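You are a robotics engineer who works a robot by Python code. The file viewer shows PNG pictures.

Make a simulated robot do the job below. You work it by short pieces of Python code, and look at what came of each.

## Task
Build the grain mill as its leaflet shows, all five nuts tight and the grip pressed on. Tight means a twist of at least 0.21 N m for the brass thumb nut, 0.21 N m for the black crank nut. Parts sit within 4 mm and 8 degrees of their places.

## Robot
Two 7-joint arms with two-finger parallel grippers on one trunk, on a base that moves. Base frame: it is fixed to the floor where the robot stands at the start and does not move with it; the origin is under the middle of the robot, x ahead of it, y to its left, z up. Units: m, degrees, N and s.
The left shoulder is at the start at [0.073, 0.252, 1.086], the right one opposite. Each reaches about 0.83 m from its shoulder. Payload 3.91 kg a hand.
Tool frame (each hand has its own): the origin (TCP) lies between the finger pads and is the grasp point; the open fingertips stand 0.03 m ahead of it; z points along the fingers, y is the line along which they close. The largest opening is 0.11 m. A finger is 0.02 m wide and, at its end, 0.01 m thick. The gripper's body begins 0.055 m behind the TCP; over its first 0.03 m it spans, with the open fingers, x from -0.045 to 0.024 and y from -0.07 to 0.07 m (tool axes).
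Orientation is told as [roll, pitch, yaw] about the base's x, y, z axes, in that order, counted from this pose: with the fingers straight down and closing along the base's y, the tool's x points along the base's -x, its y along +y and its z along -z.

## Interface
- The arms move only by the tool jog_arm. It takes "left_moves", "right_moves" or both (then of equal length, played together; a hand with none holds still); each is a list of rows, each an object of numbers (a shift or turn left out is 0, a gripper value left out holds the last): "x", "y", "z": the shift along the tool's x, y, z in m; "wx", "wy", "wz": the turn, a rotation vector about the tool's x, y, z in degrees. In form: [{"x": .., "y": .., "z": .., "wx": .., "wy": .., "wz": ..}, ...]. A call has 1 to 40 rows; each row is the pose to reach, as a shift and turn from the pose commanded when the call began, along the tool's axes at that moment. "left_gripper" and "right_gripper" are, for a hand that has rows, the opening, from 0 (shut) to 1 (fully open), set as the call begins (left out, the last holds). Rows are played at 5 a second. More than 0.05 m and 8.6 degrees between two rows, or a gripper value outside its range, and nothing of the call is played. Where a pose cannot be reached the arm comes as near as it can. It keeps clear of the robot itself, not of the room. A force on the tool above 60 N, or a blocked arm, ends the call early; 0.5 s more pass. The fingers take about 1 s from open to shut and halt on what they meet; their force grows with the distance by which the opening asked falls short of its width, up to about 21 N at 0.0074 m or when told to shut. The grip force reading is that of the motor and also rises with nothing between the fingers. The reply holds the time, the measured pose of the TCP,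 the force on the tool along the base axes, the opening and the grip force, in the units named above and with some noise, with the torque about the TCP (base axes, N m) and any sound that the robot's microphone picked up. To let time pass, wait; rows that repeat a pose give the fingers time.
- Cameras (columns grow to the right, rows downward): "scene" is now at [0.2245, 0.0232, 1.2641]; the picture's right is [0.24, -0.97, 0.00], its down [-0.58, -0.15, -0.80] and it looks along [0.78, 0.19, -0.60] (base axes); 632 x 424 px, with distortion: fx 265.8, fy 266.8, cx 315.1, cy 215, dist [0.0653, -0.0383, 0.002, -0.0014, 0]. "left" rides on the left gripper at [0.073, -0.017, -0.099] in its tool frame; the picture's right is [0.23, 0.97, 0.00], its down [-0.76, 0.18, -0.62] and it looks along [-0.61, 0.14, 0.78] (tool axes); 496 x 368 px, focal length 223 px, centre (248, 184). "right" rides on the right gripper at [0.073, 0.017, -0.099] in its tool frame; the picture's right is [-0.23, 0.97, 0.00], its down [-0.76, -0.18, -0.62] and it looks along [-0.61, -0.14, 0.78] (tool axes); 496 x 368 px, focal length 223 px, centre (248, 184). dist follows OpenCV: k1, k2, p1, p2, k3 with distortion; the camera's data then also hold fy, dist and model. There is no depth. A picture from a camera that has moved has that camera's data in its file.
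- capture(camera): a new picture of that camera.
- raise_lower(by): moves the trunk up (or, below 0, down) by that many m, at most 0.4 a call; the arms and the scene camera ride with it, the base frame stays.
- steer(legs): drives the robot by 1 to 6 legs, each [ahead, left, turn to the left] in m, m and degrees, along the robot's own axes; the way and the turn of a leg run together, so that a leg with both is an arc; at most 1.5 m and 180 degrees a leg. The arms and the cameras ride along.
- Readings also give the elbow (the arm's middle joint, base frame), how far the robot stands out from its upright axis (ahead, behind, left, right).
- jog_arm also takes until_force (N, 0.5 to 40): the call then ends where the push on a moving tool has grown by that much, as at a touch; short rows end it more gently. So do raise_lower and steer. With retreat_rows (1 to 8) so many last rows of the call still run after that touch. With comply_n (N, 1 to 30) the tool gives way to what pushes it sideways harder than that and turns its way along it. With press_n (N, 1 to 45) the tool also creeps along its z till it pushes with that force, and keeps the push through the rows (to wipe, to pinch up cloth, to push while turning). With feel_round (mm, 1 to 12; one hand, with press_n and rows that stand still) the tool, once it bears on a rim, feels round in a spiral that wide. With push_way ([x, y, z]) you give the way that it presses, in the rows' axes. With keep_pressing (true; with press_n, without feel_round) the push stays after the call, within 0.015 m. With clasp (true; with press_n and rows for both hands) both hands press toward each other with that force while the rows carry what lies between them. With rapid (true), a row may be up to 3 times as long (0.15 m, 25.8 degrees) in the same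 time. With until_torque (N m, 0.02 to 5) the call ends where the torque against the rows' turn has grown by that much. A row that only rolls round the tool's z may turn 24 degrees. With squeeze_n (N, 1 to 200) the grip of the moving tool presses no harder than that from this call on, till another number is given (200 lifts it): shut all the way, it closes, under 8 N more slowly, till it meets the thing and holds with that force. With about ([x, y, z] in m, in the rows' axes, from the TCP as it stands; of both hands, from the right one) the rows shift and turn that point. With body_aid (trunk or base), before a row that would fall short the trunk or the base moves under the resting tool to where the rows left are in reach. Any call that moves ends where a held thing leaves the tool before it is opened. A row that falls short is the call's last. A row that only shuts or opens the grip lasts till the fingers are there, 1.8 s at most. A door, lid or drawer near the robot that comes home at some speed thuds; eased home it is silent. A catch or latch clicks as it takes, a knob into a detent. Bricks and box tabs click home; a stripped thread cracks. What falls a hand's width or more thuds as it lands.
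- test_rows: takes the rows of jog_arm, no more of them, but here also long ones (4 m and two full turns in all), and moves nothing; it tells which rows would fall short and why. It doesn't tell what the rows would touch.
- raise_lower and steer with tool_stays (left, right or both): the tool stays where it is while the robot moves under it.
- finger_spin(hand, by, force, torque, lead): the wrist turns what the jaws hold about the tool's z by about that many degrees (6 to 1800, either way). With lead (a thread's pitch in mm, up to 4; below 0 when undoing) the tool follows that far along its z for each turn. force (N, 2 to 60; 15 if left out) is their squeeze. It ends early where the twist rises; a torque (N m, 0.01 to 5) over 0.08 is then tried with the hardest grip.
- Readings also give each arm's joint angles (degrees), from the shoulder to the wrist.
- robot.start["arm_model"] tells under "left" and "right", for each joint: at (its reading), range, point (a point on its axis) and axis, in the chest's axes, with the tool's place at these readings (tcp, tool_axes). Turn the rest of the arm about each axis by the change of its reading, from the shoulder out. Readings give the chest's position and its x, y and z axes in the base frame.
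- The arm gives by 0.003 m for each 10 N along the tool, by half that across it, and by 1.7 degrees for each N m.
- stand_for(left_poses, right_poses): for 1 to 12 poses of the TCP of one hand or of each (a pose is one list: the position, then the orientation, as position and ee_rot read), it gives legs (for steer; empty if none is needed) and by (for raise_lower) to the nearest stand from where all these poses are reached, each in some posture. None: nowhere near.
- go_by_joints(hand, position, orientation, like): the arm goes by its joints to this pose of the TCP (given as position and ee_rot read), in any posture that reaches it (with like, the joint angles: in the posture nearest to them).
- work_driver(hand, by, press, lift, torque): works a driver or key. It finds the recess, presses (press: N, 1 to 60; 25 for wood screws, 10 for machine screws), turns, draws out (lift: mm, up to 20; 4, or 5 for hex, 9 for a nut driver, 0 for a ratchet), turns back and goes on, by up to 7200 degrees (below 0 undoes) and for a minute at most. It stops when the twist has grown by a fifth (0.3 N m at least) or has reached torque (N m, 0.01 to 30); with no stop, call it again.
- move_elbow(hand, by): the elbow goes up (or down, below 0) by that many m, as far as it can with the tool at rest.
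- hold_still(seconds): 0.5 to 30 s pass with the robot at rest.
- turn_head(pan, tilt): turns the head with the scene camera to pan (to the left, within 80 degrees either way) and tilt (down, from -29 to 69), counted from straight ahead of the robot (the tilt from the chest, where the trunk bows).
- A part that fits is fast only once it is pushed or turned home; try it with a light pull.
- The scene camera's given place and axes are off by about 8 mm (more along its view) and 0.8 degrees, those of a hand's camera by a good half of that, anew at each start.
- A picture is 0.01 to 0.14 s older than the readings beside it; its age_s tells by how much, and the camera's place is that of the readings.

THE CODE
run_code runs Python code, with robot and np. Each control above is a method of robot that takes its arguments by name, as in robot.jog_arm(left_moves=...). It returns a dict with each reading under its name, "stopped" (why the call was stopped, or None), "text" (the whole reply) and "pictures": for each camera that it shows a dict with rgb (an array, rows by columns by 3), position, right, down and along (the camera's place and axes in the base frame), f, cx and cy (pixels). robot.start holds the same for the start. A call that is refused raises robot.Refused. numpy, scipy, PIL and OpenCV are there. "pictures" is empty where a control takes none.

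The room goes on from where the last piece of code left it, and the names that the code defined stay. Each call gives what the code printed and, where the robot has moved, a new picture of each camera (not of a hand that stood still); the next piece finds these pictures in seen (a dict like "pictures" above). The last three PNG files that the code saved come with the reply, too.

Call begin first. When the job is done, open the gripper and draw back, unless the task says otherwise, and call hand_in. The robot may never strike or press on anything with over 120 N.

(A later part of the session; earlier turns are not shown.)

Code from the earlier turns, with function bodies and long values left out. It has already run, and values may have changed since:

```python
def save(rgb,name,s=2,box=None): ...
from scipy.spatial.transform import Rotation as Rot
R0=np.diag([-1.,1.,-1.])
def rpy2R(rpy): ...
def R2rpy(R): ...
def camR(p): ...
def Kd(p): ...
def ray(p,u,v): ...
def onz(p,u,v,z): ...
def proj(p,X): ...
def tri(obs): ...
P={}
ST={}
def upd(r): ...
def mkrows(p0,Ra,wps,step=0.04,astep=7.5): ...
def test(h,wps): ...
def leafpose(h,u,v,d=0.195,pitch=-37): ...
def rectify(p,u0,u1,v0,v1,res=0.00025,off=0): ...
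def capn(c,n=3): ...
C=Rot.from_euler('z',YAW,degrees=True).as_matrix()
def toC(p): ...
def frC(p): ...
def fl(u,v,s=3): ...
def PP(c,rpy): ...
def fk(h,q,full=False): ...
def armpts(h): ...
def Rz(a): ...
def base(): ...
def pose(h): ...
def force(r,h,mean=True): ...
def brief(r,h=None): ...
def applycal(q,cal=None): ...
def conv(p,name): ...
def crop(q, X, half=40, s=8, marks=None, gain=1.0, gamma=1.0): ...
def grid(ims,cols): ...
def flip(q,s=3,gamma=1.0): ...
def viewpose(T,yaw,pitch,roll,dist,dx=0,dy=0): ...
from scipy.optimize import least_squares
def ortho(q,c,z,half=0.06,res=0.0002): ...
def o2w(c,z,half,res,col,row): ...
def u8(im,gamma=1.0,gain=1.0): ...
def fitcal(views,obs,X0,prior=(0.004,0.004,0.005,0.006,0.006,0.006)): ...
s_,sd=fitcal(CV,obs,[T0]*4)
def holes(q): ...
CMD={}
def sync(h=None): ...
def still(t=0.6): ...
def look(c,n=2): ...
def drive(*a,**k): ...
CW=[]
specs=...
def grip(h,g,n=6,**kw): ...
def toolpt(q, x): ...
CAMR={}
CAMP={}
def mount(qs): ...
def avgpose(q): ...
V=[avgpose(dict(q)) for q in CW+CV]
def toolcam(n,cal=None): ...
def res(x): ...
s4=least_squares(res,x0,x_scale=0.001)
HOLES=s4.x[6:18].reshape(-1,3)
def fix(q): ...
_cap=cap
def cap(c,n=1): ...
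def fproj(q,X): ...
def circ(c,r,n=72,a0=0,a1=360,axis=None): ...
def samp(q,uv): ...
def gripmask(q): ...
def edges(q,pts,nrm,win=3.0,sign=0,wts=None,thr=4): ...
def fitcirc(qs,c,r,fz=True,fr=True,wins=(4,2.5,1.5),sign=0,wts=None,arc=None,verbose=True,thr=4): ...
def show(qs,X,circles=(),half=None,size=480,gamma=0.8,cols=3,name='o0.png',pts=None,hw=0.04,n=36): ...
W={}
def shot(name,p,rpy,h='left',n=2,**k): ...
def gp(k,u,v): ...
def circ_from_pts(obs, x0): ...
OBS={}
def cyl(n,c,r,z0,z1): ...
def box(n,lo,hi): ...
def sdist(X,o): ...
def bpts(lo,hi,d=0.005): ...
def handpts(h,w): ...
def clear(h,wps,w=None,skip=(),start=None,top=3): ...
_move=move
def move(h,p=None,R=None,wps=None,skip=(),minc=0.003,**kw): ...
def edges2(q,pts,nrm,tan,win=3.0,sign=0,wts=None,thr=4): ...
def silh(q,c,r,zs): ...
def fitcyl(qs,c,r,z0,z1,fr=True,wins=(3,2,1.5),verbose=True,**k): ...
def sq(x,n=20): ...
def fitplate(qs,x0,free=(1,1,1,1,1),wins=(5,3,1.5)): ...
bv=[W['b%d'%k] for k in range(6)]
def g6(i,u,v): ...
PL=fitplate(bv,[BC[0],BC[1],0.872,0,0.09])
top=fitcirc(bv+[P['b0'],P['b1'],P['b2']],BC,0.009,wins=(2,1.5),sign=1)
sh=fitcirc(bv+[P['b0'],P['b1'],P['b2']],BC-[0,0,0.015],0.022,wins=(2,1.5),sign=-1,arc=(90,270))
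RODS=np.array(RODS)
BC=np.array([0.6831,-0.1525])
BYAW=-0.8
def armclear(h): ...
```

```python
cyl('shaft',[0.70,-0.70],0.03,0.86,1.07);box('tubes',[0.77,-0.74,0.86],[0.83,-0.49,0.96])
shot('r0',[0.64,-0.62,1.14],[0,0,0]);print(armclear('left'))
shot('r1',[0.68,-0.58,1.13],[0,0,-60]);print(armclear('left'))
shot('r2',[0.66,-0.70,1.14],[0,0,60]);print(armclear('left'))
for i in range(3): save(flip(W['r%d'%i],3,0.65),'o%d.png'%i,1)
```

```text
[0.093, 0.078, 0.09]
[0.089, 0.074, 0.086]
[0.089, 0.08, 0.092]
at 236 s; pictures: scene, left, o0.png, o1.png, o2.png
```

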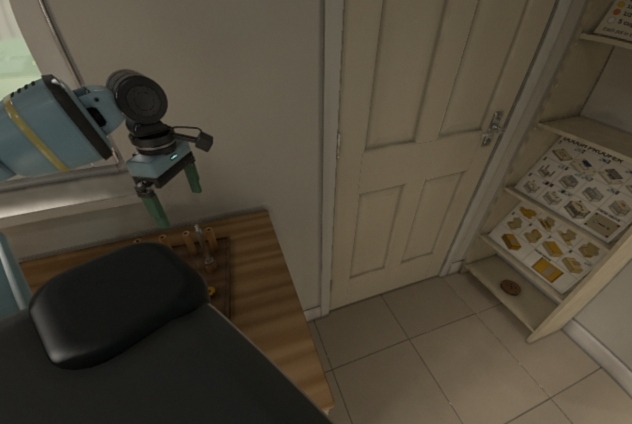

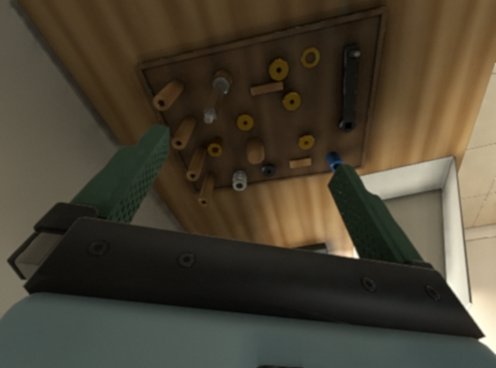

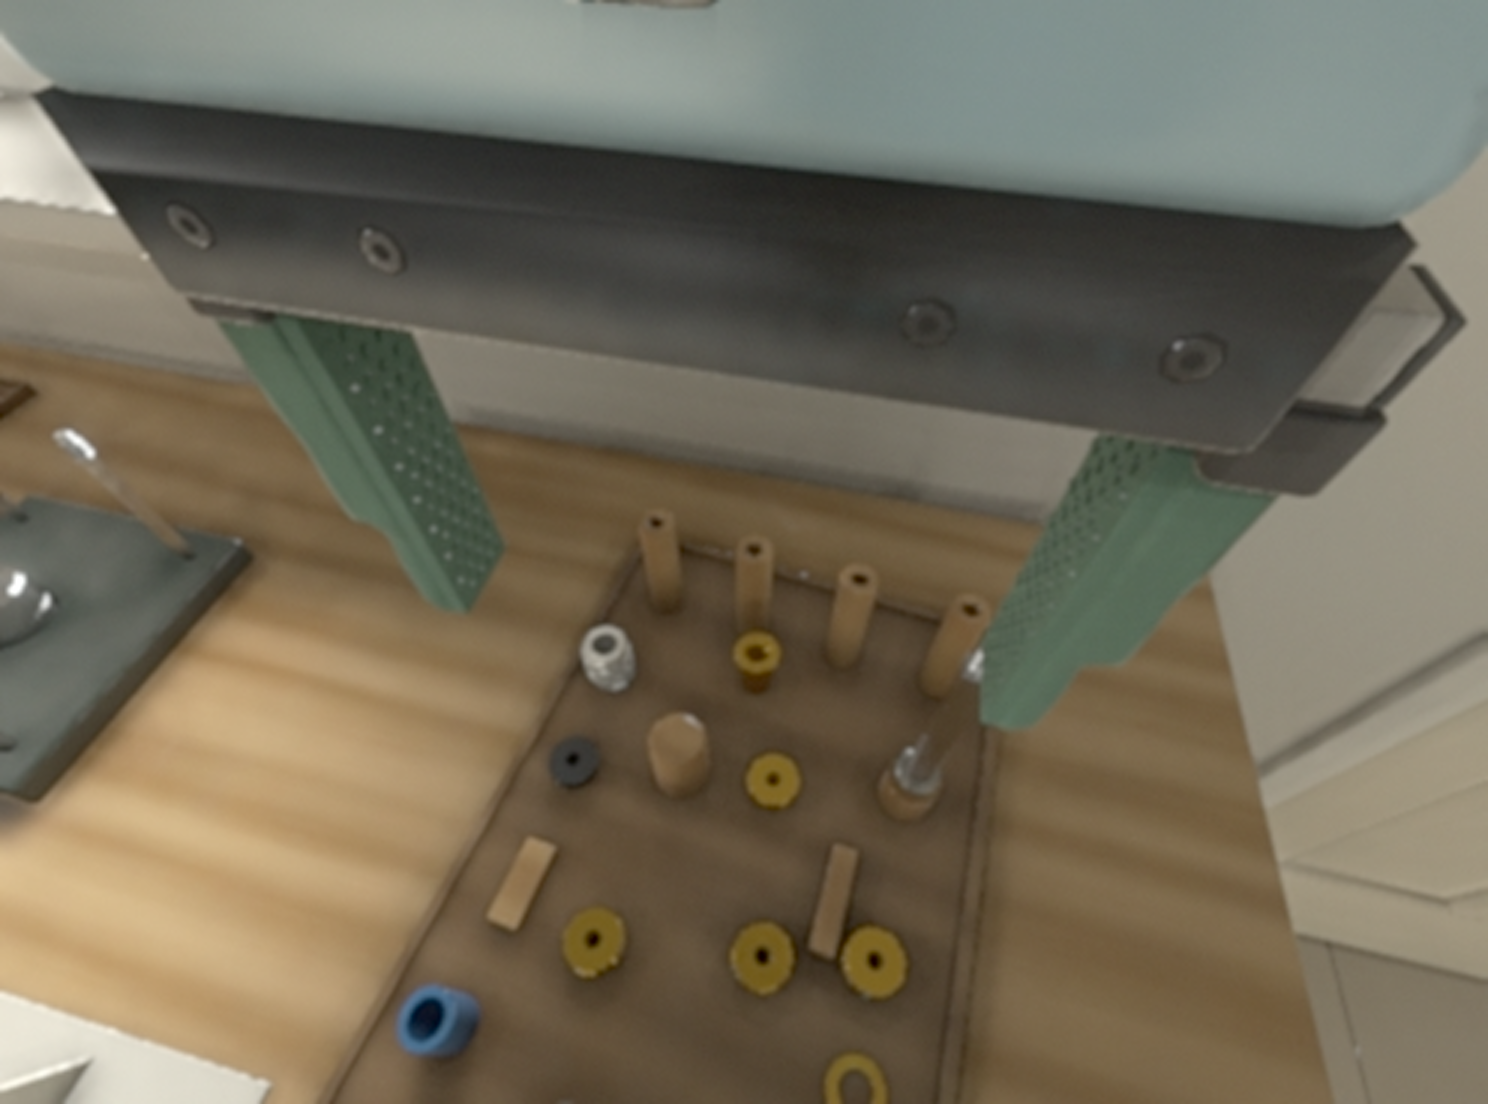

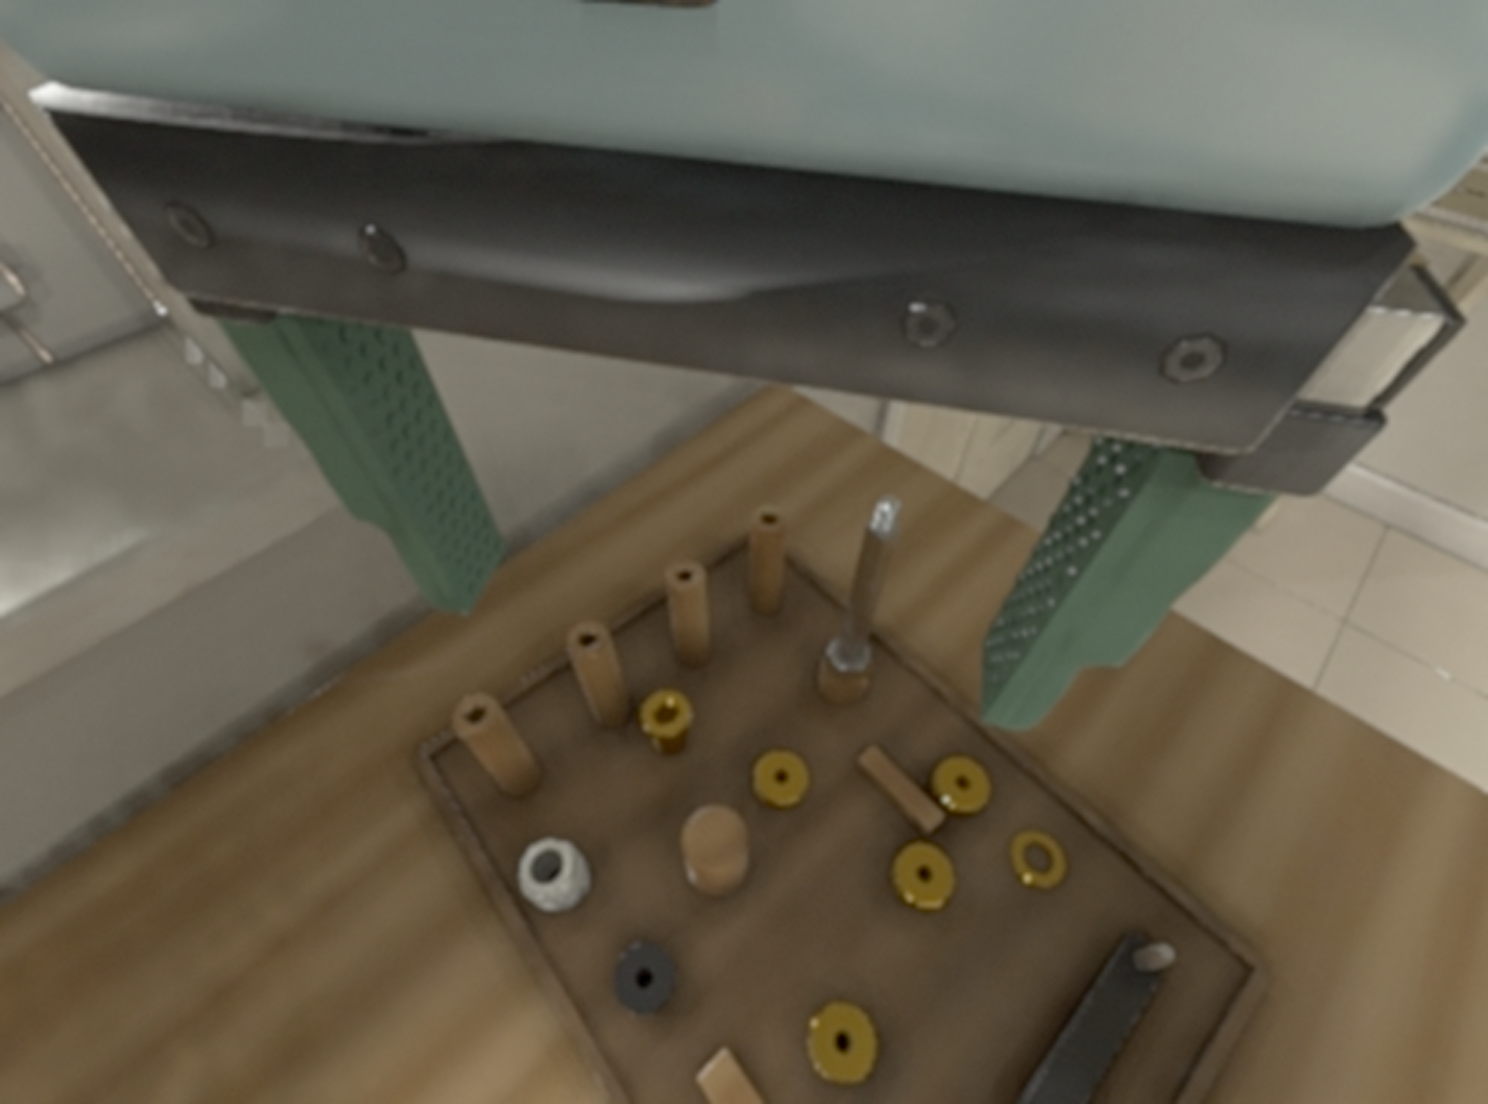

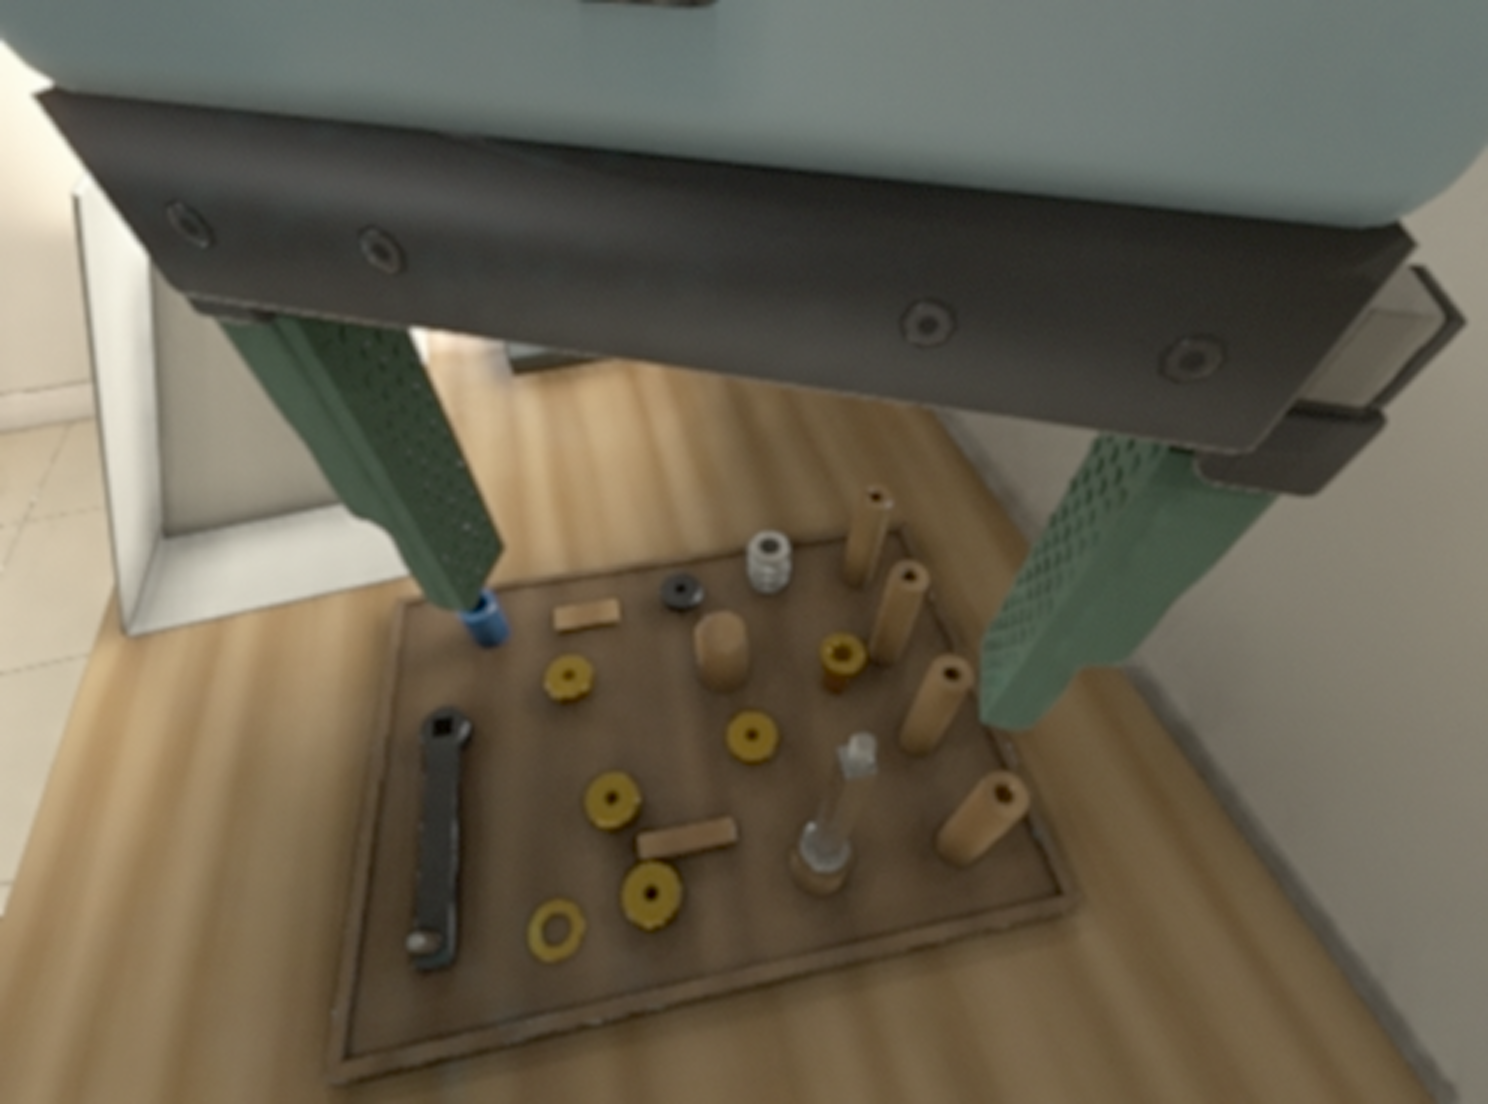

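```python
rv=[W['r%d'%i] for i in range(3)]
def f3(q,u,v): return (q,495-((u+0.5)/3-0.5),367-((v+0.5)/3-0.5))
D=dict(t1=[(657,522),(476,713),(876,496)],t2=[(755,549),(588,638),(909,576)],t3=[(859,579),(686,575),(952,674)],t4=[(969,609),(768,518),(1004,793)],
bush=[(756,653),(666,713),(843,654)],spring=[(604,643),(546,866),(770,545)],blk=[(573,759),(644,977),(681,589)],grip=[(678,741),(715,836),(722,634)],
n1=[(593,939),(843,1041),(568,676)],n2=[(763,956),(924,873),(612,797)],n3=[(875,960),(963,782),(651,893)],n4=[(773,779),(781,776),(752,735)],
washer=[(855,1087),(1038,859),(557,930)],blue=[(427,1019),None,(480,603)],shafttop=[None,(888,505),(861,747)],collar=[(918,770),(848,655),(826,846)],pin=[None,(1163,954),(417,942)],
b1a=[(540,843),(712,1062),(618,609)],b2a=[(845,849),(869,753),(735,830)],b2b=[(823,951),(933,822),(640,848)])
IT={}
for k,v in D.items():
    X,e=tri([f3(q,*a) for q,a in zip(rv,v) if a]);IT[k]=X;print(k,X,np.abs(e).max())
IT['hub']=onz(*f3(rv[2],443,725),0.874);print(IT['hub'])
print('plate corner',onz(*f3(rv[0],243,541),0.874),'expected',PL[:3]+Rz(BYAW)@[0.0895,-0.0895,0])
print('rod foot',onz(*f3(rv[0],187,553),0.874),RODS[2])
```

```text
t1 [ 0.7991 -0.5391  0.9414] 0.4
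t2 [ 0.7922 -0.5984  0.9415] 0.5
t3 [ 0.7859 -0.6578  0.9403] 0.2
t4 [ 0.7799 -0.7164  0.9406] 0.4
bush [ 0.7549 -0.609   0.894 ] 0.5
spring [ 0.7405 -0.5207  0.8945] 0.3
blk [ 0.6789 -0.5219  0.8721] 0.3
grip [ 0.6906 -0.5811  0.9031] 0.5
n1 [ 0.5992 -0.564   0.8727] 0.5
n2 [ 0.6107 -0.6432  0.8733] 0.5
n3 [ 0.6205 -0.6945  0.8733] 0.3
n4 [ 0.6928 -0.6318  0.8726] 0.3
washer [ 0.572  -0.6933  0.8587] 0.8
blue [ 0.5554 -0.5106  0.8925] 1.3
shafttop [ 0.7056 -0.7041  1.018 ] 0.6
collar [ 0.7067 -0.7039  0.8926] 0.5
pin [ 0.5146 -0.6843  0.8817] 0.6
b1a [ 0.6356 -0.5204  0.8654] 0.6
b2a [ 0.668  -0.6761  0.8657] 0.5
b2b [ 0.62   -0.6704  0.8647] 0.9
[ 0.5264 -0.5746  0.874 ]
plate corner [ 0.7704 -0.2447  0.874 ] expected [ 0.7724 -0.2431  0.8738]
rod foot [ 0.7527 -0.2151  0.874 ] [ 0.7499 -0.2215]
at 236 s; pictures: none, as the robot has not moved
```

```python
del OBS['tubes']
cyl('shaft',IT['shafttop'],0.008,0.86,1.022);cyl('holder',IT['collar'],0.017,0.86,0.896)
for k in('t1','t2','t3','t4'): cyl(k,IT[k],0.0105,0.86,0.942)
for k,r_ in dict(bush=0.013,spring=0.015,blk=0.013,grip=0.016,n1=0.015,n2=0.015,n3=0.015,n4=0.015,washer=0.013,blue=0.011,pin=0.005).items(): cyl(k,IT[k],r_,0.85,IT[k][2]+0.001)
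box('crank',[0.505,-0.695,0.85],[0.54,-0.56,0.875]);box('blockA',[0.60,-0.525,0.85],[0.637,-0.508,0.866]);box('blockB',[0.618,-0.683,0.85],[0.67,-0.663,0.866])
move('left',[0.70,-0.60,1.12],rpy2R([0,0,-6]))
r=upd(robot.move_elbow(hand='left',by=0.12));brief(r,'left');print(armclear('left'))
```

```text
left p [ 0.7002 -0.6006  1.1189] rot [-0.4  0.3 -6.3] F [-0.1  1.3  0.4] M [-0.02  0.    0.01] w 0.1101 gf 0.1 elb [ 0.48 -0.39  1.27] q [ 92 113 -79 102  94 -96  43]
  left joints allow a turn about the tool's z of: [210.0, -130.0] | stops so far: 1
left p [ 0.7006 -0.6008  1.1193] rot [-0.2  0.  -6.2] F [-0.4 -0.7 -0.2] M [-0.02  0.   -0.02] w 0.1101 gf 0.1 elb [ 0.47 -0.42  1.39] q [ 46 122 -58 102 112 -72  38]
  stops so far: 1
[0.181, 0.194, 0.189]
at 240 s; pictures: scene, left
```

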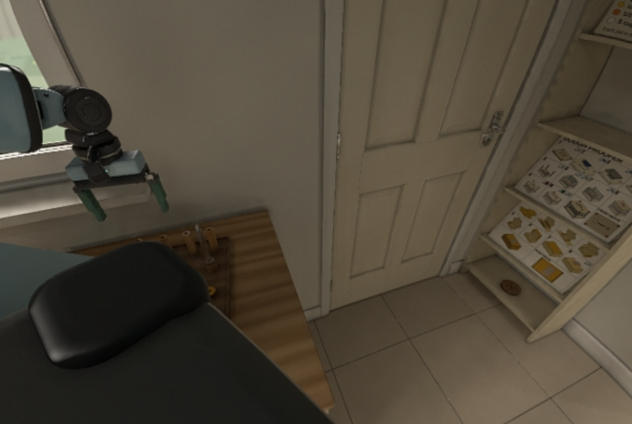

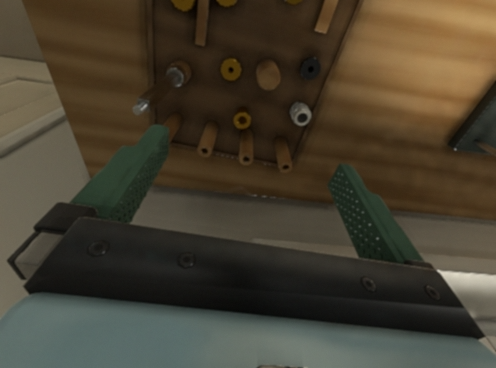

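```python
grip('left',0.45)
shot('u0',[0.70,-0.605,0.975],[0,-10,-6]);print(armclear('left'),toC(ST['left_elbow']))
shot('u1',[0.755,-0.607,0.955],[0,0,-6]);print(armclear('left'),toC(ST['left_elbow']))
uv=[W['u0'],W['u1']]
fo=fitcirc(uv+rv,IT['bush'],0.012,wins=(3,1.5),sign=-1,wts=(0.5,0.5,-1))
show(uv,fo[0]-[0,0,0.012],[fo,(np.r_[fo[0][:2],0.86],0.008)],hw=0.03,size=700,gamma=0.6)
save(flip(W['u0'],3,0.6),'o1.png',1)
```

```text
[0.155, 0.16, 0.121] [ 0.4992 -0.4292  1.3577]
[0.115, 0.111, 0.117] [ 0.5325 -0.4588  1.2994]
circle [ 0.7553 -0.6092  0.8932] D 0.0258 n [60, 60, 60, 60, 60] med 0.3
at 245 s; pictures: scene, left, o0.png, o1.png
```

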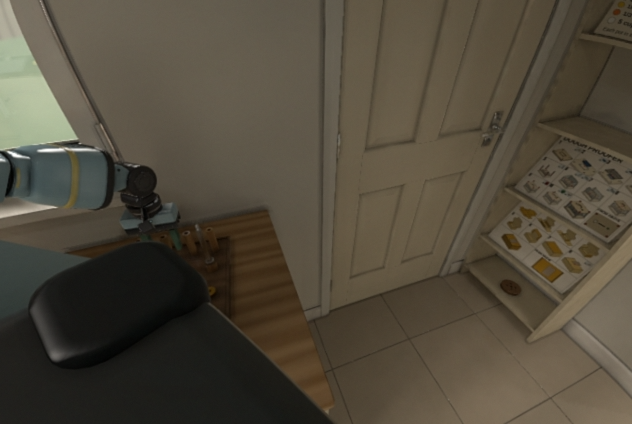

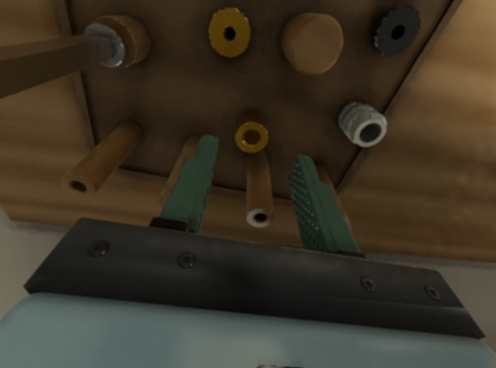

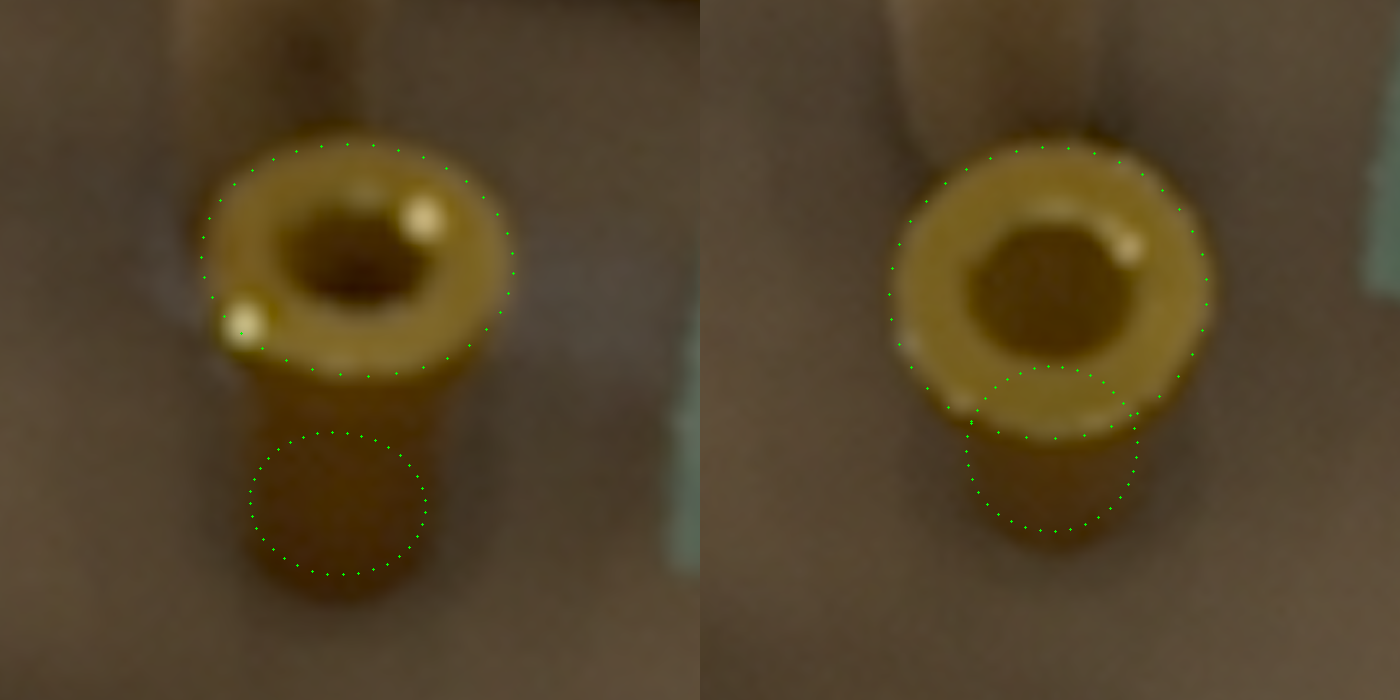

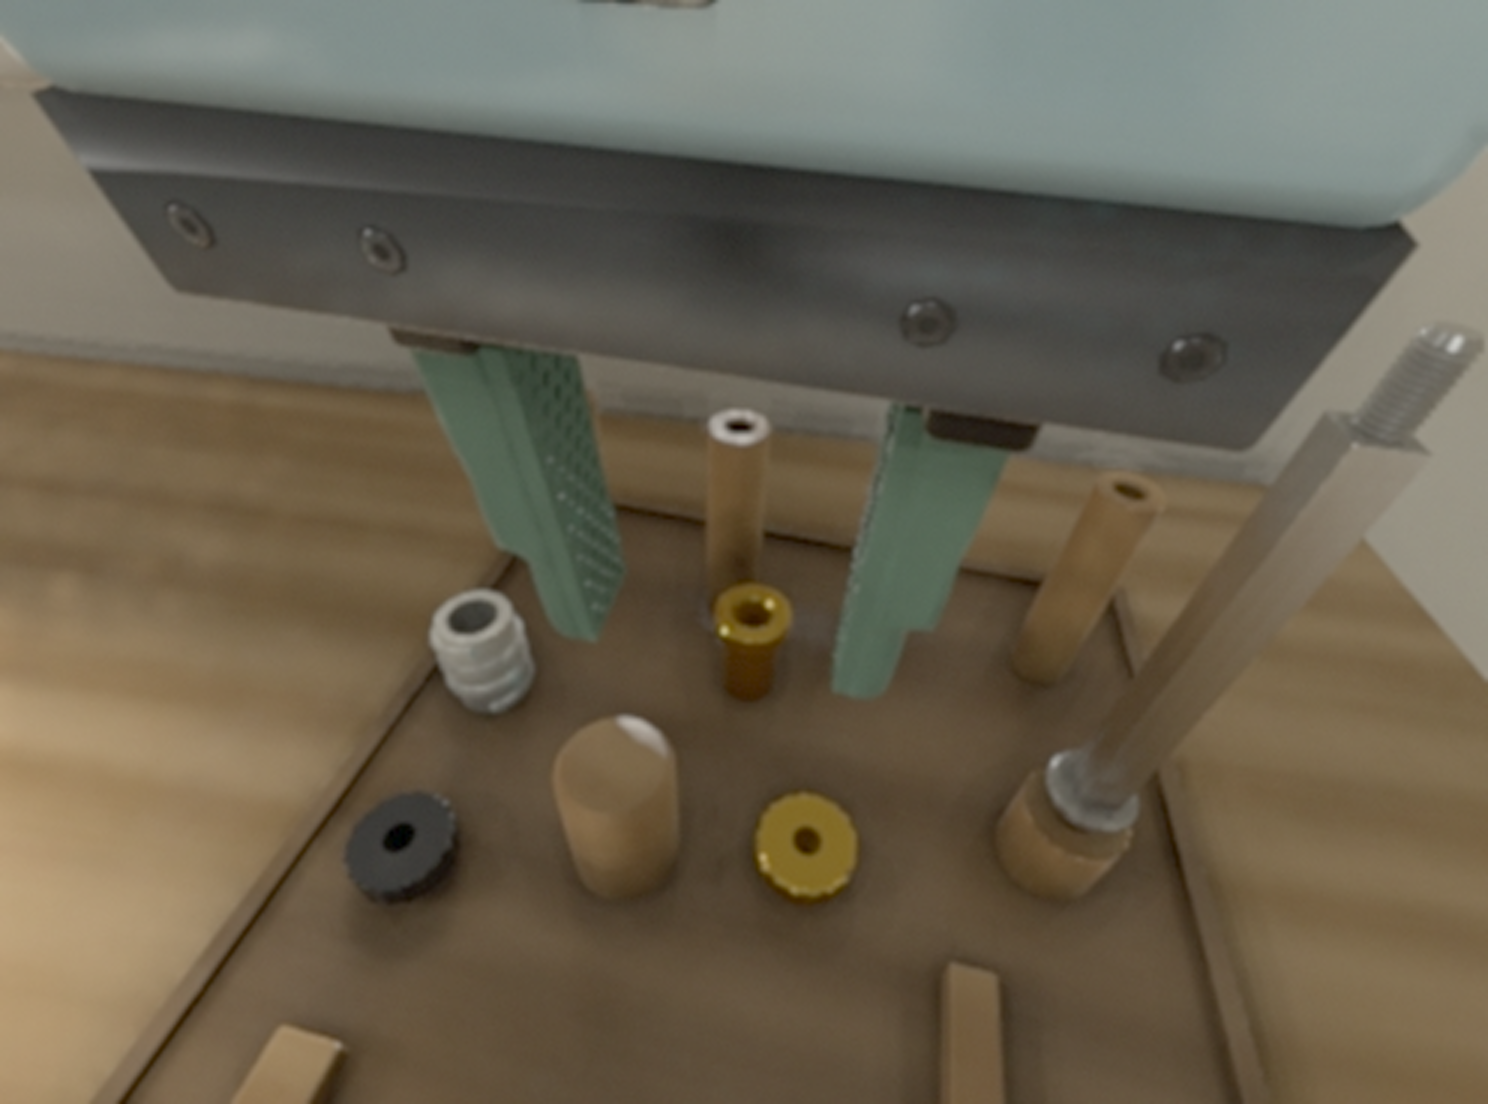

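```python
T00=s_.x[6:].reshape(-1,3).mean(0)
E=s4.x[24:].reshape(-1,3)
dc=[];dm=[];dp=[];dr=[]
for i,sp in enumerate(specs):
    p,R=viewpose(T00,*sp);q=V[i]
    true=q['p_raw']+E[i]+q['R_raw']@np.zeros(3)
    # position of the holes as each source would place them, relative to the truth
    H=HOLES.mean(0);hc=q['R_raw'].T@(H-true)
    dc.append(p+R@(CAMP['left']+CAMR['left']@hc)-H)
    dm.append(q['tool'][0]+q['tool'][1]@(CAMP['left']+CAMR['left']@hc)-H)
    dp.append(CW[i]['p_raw']+CW[i]['R_raw']@hc-H)
for n,d in(('cmd',dc),('tcp',dm),('cam',dp)): print(n,np.mean(d,0)*1000,np.std(d,0)*1000)
A=np.stack([np.array(d)-np.mean(d,0) for d in(dc,dm,dp)]).reshape(3,-1);print(np.cov(A)*1e6)
```

```text
cmd [-0.6605  0.0057 -0.5314] [0.4162 0.5328 0.3433]
tcp [ 0.1698 -0.2416 -0.0383] [0.7224 0.5512 0.5115]
cam [-0.0988  0.2359  0.1503] [0.7103 0.5696 0.6835]
[[ 0.196  -0.0382 -0.0397]
 [-0.0382  0.3707 -0.0521]
 [-0.0397 -0.0521  0.4419]]
at 245 s; pictures: none, as the robot has not moved
```

```python
KN={'left':1,'right':1}
def sync(h=None):
    for hh in ([h] if h else ['left','right']): CMD[hh]=pose(hh);KN[hh]=1
def fuse(h,p,R):
    p0,Ra=CMD[h];k=1/(min(KN[h],8)+1);KN[h]+=1
    CMD[h]=(p0+k*(p-p0),Ra@Rot.from_rotvec(k*Rot.from_matrix(Ra.T@R).as_rotvec()).as_matrix())
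def _move(h,p=None,R=None,wps=None,grip=None,step=0.04,astep=7.5,hold=0,quiet=False,check=True,**kw):
    p0,Ra=CMD[h]
    if wps is None: wps=[(p0 if p is None else p, Ra if R is None else R)]
    rows=mkrows(p0,Ra,wps,step,astep)
    if check:
        t=robot.test_rows(**{h+'_moves':rows[:40]})['text']
        if 'every row is in reach' not in t: raise RuntimeError(t)
    rows+= [rows[-1]]*hold
    assert len(rows)<=40,len(rows)
    a={h+'_moves':rows}
    if grip is not None: a[h+'_gripper']=grip
    r=upd(robot.jog_arm(**a,**kw))
    CMD[h]=(np.array(wps[-1][0],float),wps[-1][1])
    e=np.linalg.norm(pose(h)[0]-CMD[h][0])
    if r.get('stopped') or 'out of reach' in r['text'] or any(k in kw for k in('press_n','comply_n')): sync(h)
    elif e>0.005: print('note: pose error',np.round(pose(h)[0]-CMD[h][0],4))
    elif np.linalg.norm(force(r,h))<6 and np.linalg.norm(CMD[h][0]-p0)>0.01: fuse(h,*pose(h))
    if not quiet or r.get('stopped') or 'sound' in r['text'] or 'heard' in r['text']: brief(r,h)
    return r
def cap(c,n=1,usecmd=True):
    q=_cap(c,n)
    if c=='scene' or c not in CAMP: return fix(q)
    Rt=q['R_raw']@CAMR[c].T;pt=q['p_raw']-Rt@CAMP[c]
    fix(q)
    if usecmd and np.linalg.norm(pt-CMD[c][0])<0.004:
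        fuse(c,pt,Rt);w=0.6 if KN[c]>3 else 0.3
        q['p_raw']=(1-w)*q['p_raw']+w*(CMD[c][0]+CMD[c][1]@CAMP[c]);U,S_,Vt=np.linalg.svd((1-w)*q['R_raw']+w*CMD[c][1]@CAMR[c]);q['R_raw']=U@Vt;applycal(q)
    Rt=q['R_raw']@CAMR[c].T;q['T']=(q['p_raw']-Rt@CAMP[c],Rt);q['cmd']=CMD[c];q['w']=ST[c+'_gripper_width']
    return q
def intool(q,X): return q['T'][1].T@(np.array(X)-q['T'][0])
def tq(q):
    # the same picture with its camera placed in a frame that has the TCP at the origin and world-like axes (tool straight down)
    t=dict(q);t['p_raw']=R0@CAMP[q['name']];t['R_raw']=R0@CAMR[q['name']];return applycal(t)
L='left'
KN[L]=4
Rg=rpy2R([0,0,-6])
move(L,[fo[0][0],fo[0][1],0.94],Rg,quiet=True);q=look(L)
f2=fitcirc([q],fo[0],fo[1],fz=False,wins=(2,1.5),sign=-1,wts=(0.5,0.5,-1))
c=(f2[0]+fo[0])/2
move(L,[c[0],c[1],0.8932-0.008+0.03],Rg,skip=('bush',),step=0.01)
r=grip(L,0.0,squeeze_n=15);brief(r,L)
q=look(L);show([q],c,[fo],hw=0.04,size=600,gamma=0.6)
```

```text
circle [ 0.7557 -0.6091  0.8932] D 0.0259 n [60] med 0.26
left p [ 0.7554 -0.6104  0.915 ] rot [ 0.   0.1 -6. ] F [-0.4  0.3  0.8] M [0.01 0.01 0.02] w 0.0498 gf 0.0 elb [ 0.54 -0.47  1.28] q [ 41  98 -72  82 104 -54  34]
  left joints allow a turn about the tool's z of: [200.0, -130.0] | stops so far: 1
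left p [ 0.7554 -0.6102  0.9152] rot [ 0.   0.1 -6. ] F [ 0.1 -0.  -0.2] M [ 0.01 -0.01  0.  ] w 0.0237 gf 14.0 elb [ 0.54 -0.47  1.28] q [ 41  98 -72  82 104 -54  34]
  left joints allow a turn about the tool's z of: [200.0, -130.0] | stops so far: 1
at 251 s; pictures: scene, left, o0.png
```

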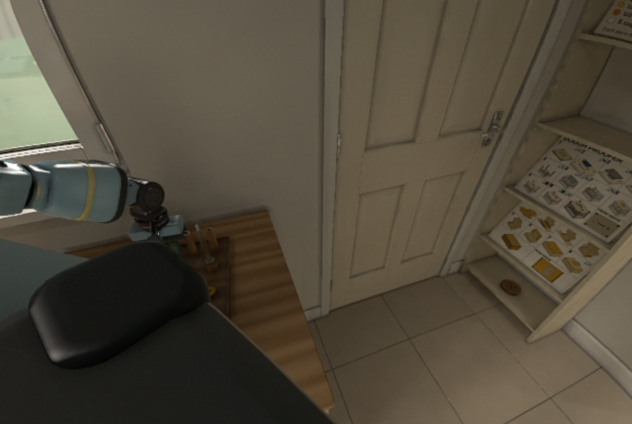

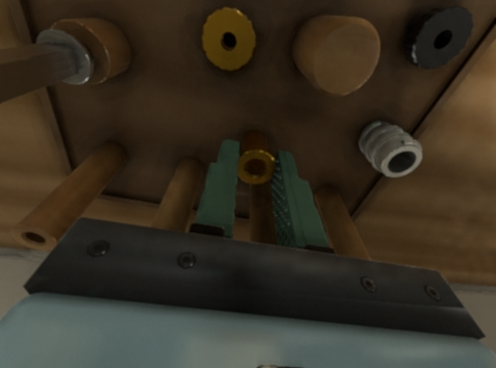

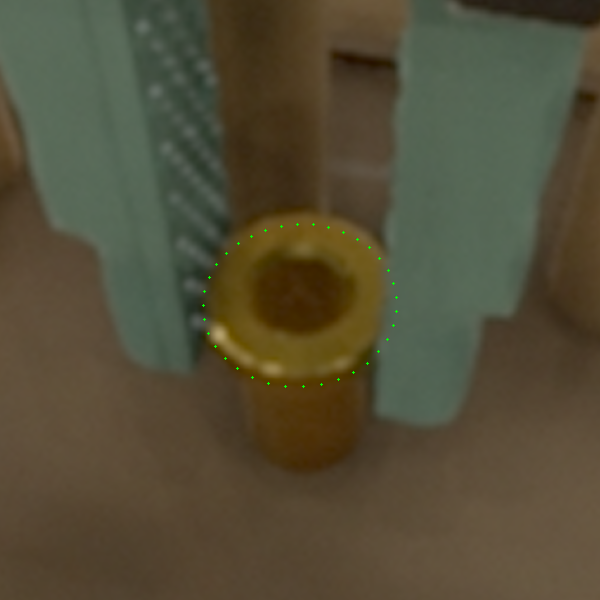

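```python
qg=q
del OBS['bush']
move(L,CMD[L][0]+[0,0,0.09],step=0.02,quiet=True)
move(L,wps=[([0.70,-0.58,1.10],Rg),([0.64,-0.56,1.22],rpy2R([0,0,-6]))]);print(armclear(L))
q=look(L,3);t=tq(q)
fh=fitcirc([t],[0,0,-0.022],0.0125,fz=False,wins=(3,1.5),sign=-1,wts=(1,0,-1))
show([tq(qg),t],[0,0,-0.035],[fh,(fh[0]-[0,0,0.035],0.0085)],hw=0.035,size=700,gamma=0.6)
```

```text
left p [ 0.6402 -0.5592  1.2192] rot [ 0.1  0.1 -6. ] F [ 0.5  0.4 -1.2] M [-0.01 -0.03 -0.01] w 0.0237 gf 14.4 elb [ 0.39 -0.38  1.42] q [ 55 137 -54 110 119 -85  35]
  left joints allow a turn about the tool's z of: [210.0, -140.0] | stops so far: 1
[0.215, 0.24, 0.233]
circle [ 0.001   0.0005 -0.022 ] D 0.0262 n [27] med 0.23
at 255 s; pictures: scene, left, o0.png
```

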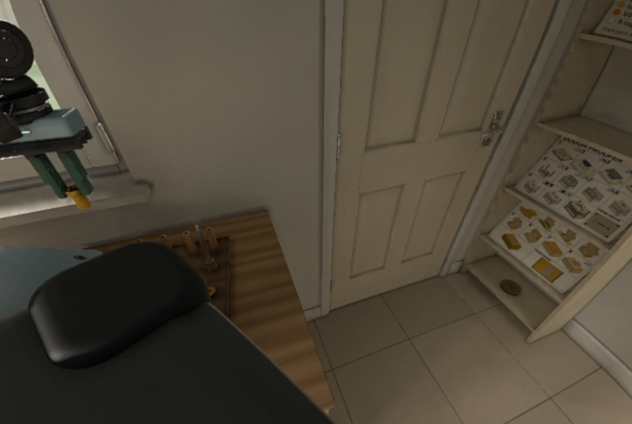

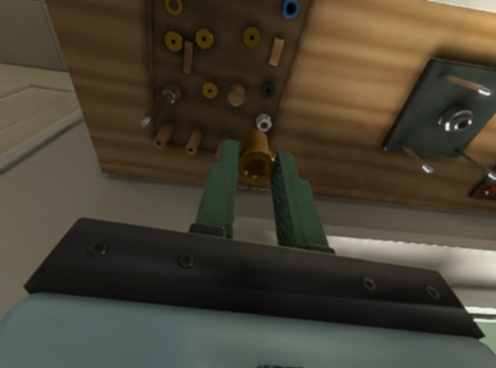

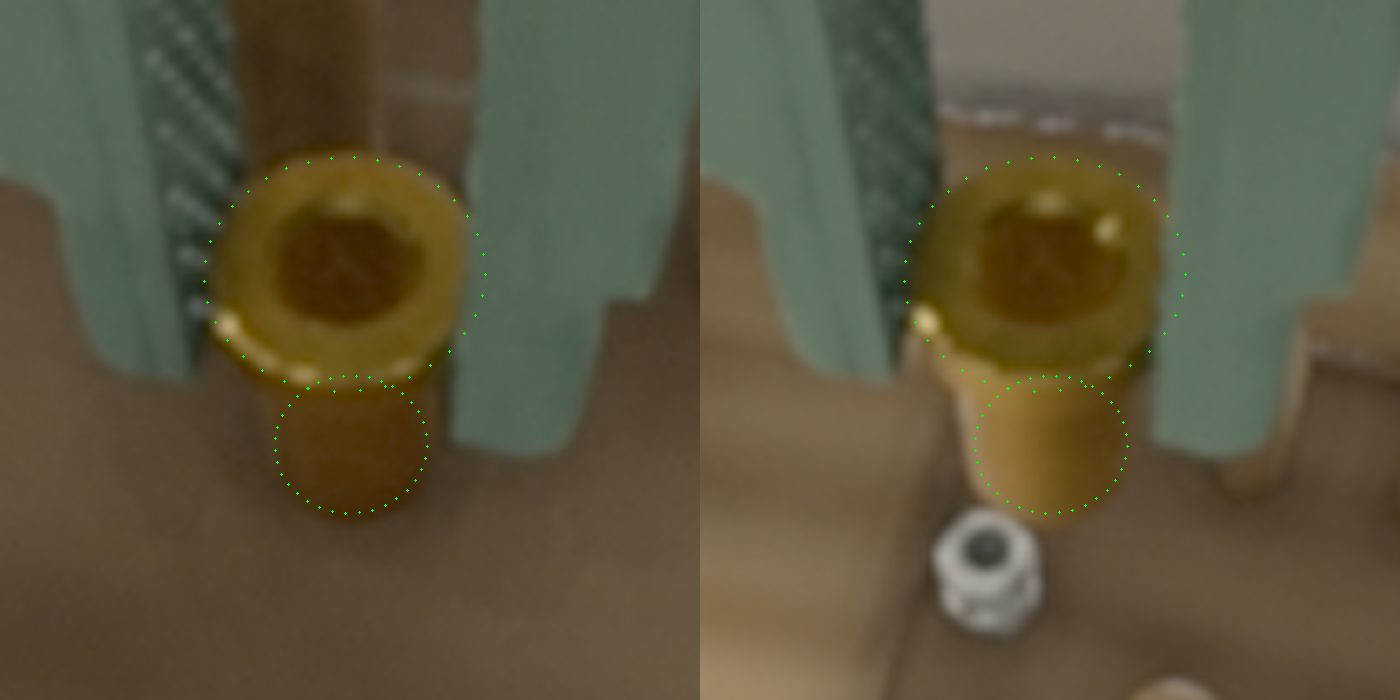

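```python
def relocate(qs,verbose=True,zr=(0.89,0.96)):
    # shift (dx,dy) of the base from its rods' outlines, rods' layout fixed
    x=np.zeros(2);zs=np.linspace(zr[0],zr[1],20)
    for win in(5,3,1.5):
        D=[]
        for q in qs:
            for c in RODS:
                X,N=silh(q,c+x,0.0038,zs);e,n,ok=edges2(q,X,N,np.tile([0,0,1.],(len(X),1)),win);D.append((q,c,ok,e,n))
        s_=least_squares(lambda y:np.concatenate([((fproj(q,silh(q,c+y,0.0038,zs)[0])-e)*n).sum(1)[ok] for q,c,ok,e,n in D]),x,x_scale=0.001,loss='cauchy',f_scale=0.5);x=s_.x
    if verbose: print('base shift mm',np.round(x*1000,2),'n',[int(d[2].sum()) for d in D],'med',np.median(np.abs(s_.fun)).round(2))
    return x
drive(0.03,-0.05,-60);print(CMD[L][0],armclear(L))
move(L,wps=[([0.66,-0.1,1.15],rpy2R([0,0,0])),([0.64,-0.1525,1.06],rpy2R([0,0,0]))]);print(armclear(L))
q1=look(L);relocate([q1]);fitplate([q1],PL,free=(1,1,0,1,0))
move(L,[0.655,-0.1525,1.0],rpy2R([0,0,0]),quiet=True)
q2=look(L);relocate([q2]);fitplate([q2],PL,free=(1,1,0,1,0))
show([q1,q2],np.r_[BC,0.91],[top,sh],hw=0.045,size=700,gamma=0.6)
```

```text
base [  0.0285  -0.049  -60.4   ] stopped None [0.415, 0.28, 0.676, 0.597] [0.0275, -0.0279, 1.2623]
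['stops so far: 1']
[0.6327 0.1491 1.2186] [0.218, 0.391, 0.299]
left p [ 0.6395 -0.1529  1.0605] rot [-0.2  0.2  0. ] F [ 0.4  0.2 -0.4] M [-0.   -0.01  0.  ] w 0.0237 gf 14.4 elb [0.56 0.11 1.38] q [-26 118  13 102 111 -63  78]
  left joints allow a turn about the tool's z of: [250.0, -120.0] | stops so far: 1
[0.174, 0.222, 0.142]
base shift mm [0.09 0.62] n [35, 28, 37, 0] med 0.37
plate [ 0.6844 -0.1523  0.8738] yaw -0.66 half 0.0895 [41] 0.52
base shift mm [-0.2   0.51] n [38, 31, 35, 0] med 0.31
plate [ 0.6839 -0.1517  0.8738] yaw -0.53 half 0.0895 [42] 0.41
at 265 s; pictures: scene, right, left, o0.png
```

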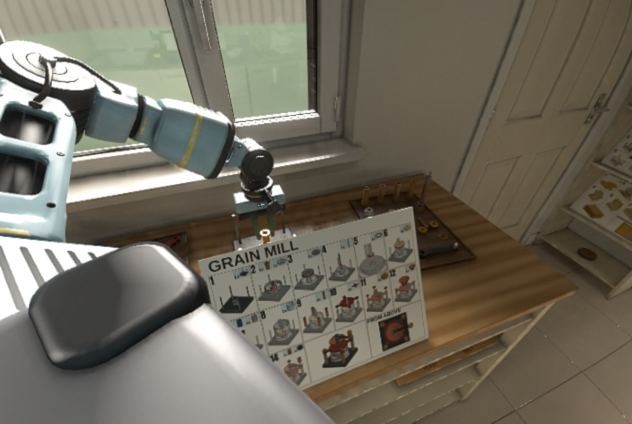

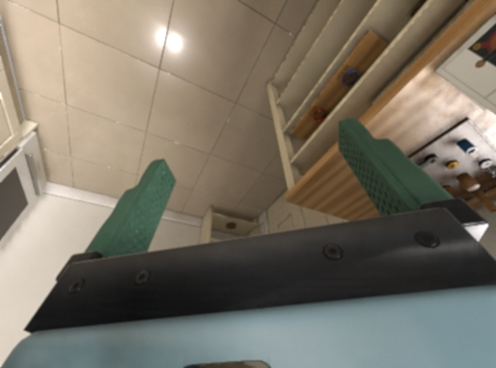

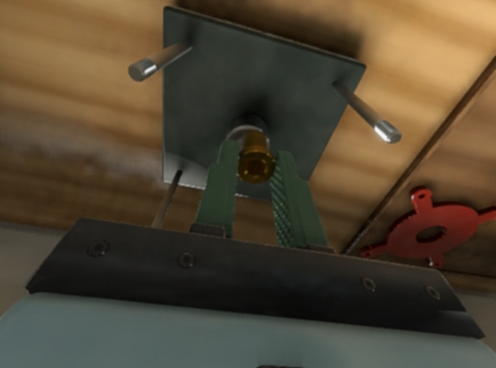

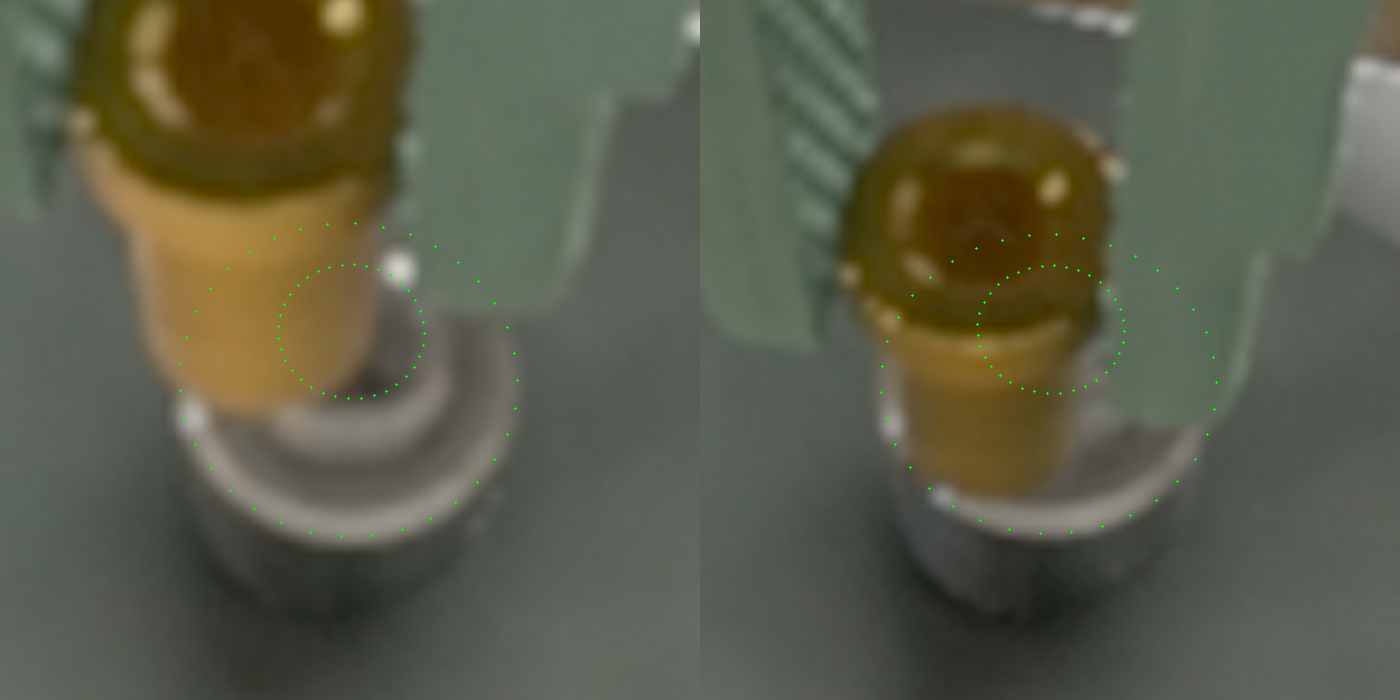

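```python
Rd=rpy2R([0,0,0])
tgt=BC+[0,0.0003]-[0.0005,0.0005]
move(L,[tgt[0],tgt[1],0.978],Rd,quiet=True,step=0.02)
q=look(L);print(q['T'][0])
r=move(L,[tgt[0],tgt[1],0.9465],Rd,step=0.003,until_force=4,skip=('ped',))
q2=look(L)
show([q,q2],np.r_[BC,0.92],[top,sh],hw=0.045,size=700,gamma=0.6)
```

```text
[ 0.6821 -0.1523  0.9789]
left p [ 0.6828 -0.1526  0.947 ] rot [-0.1 -0.1 -0.1] F [-0.3 -0.  -0.6] M [0.   0.01 0.02] w 0.0236 gf 14.1 elb [0.58 0.07 1.33] q [-52 121  19  88 112 -49  71]
  left joints allow a turn about the tool's z of: [240.0, -130.0] | stops so far: 1
at 270 s; pictures: scene, left, o0.png
```

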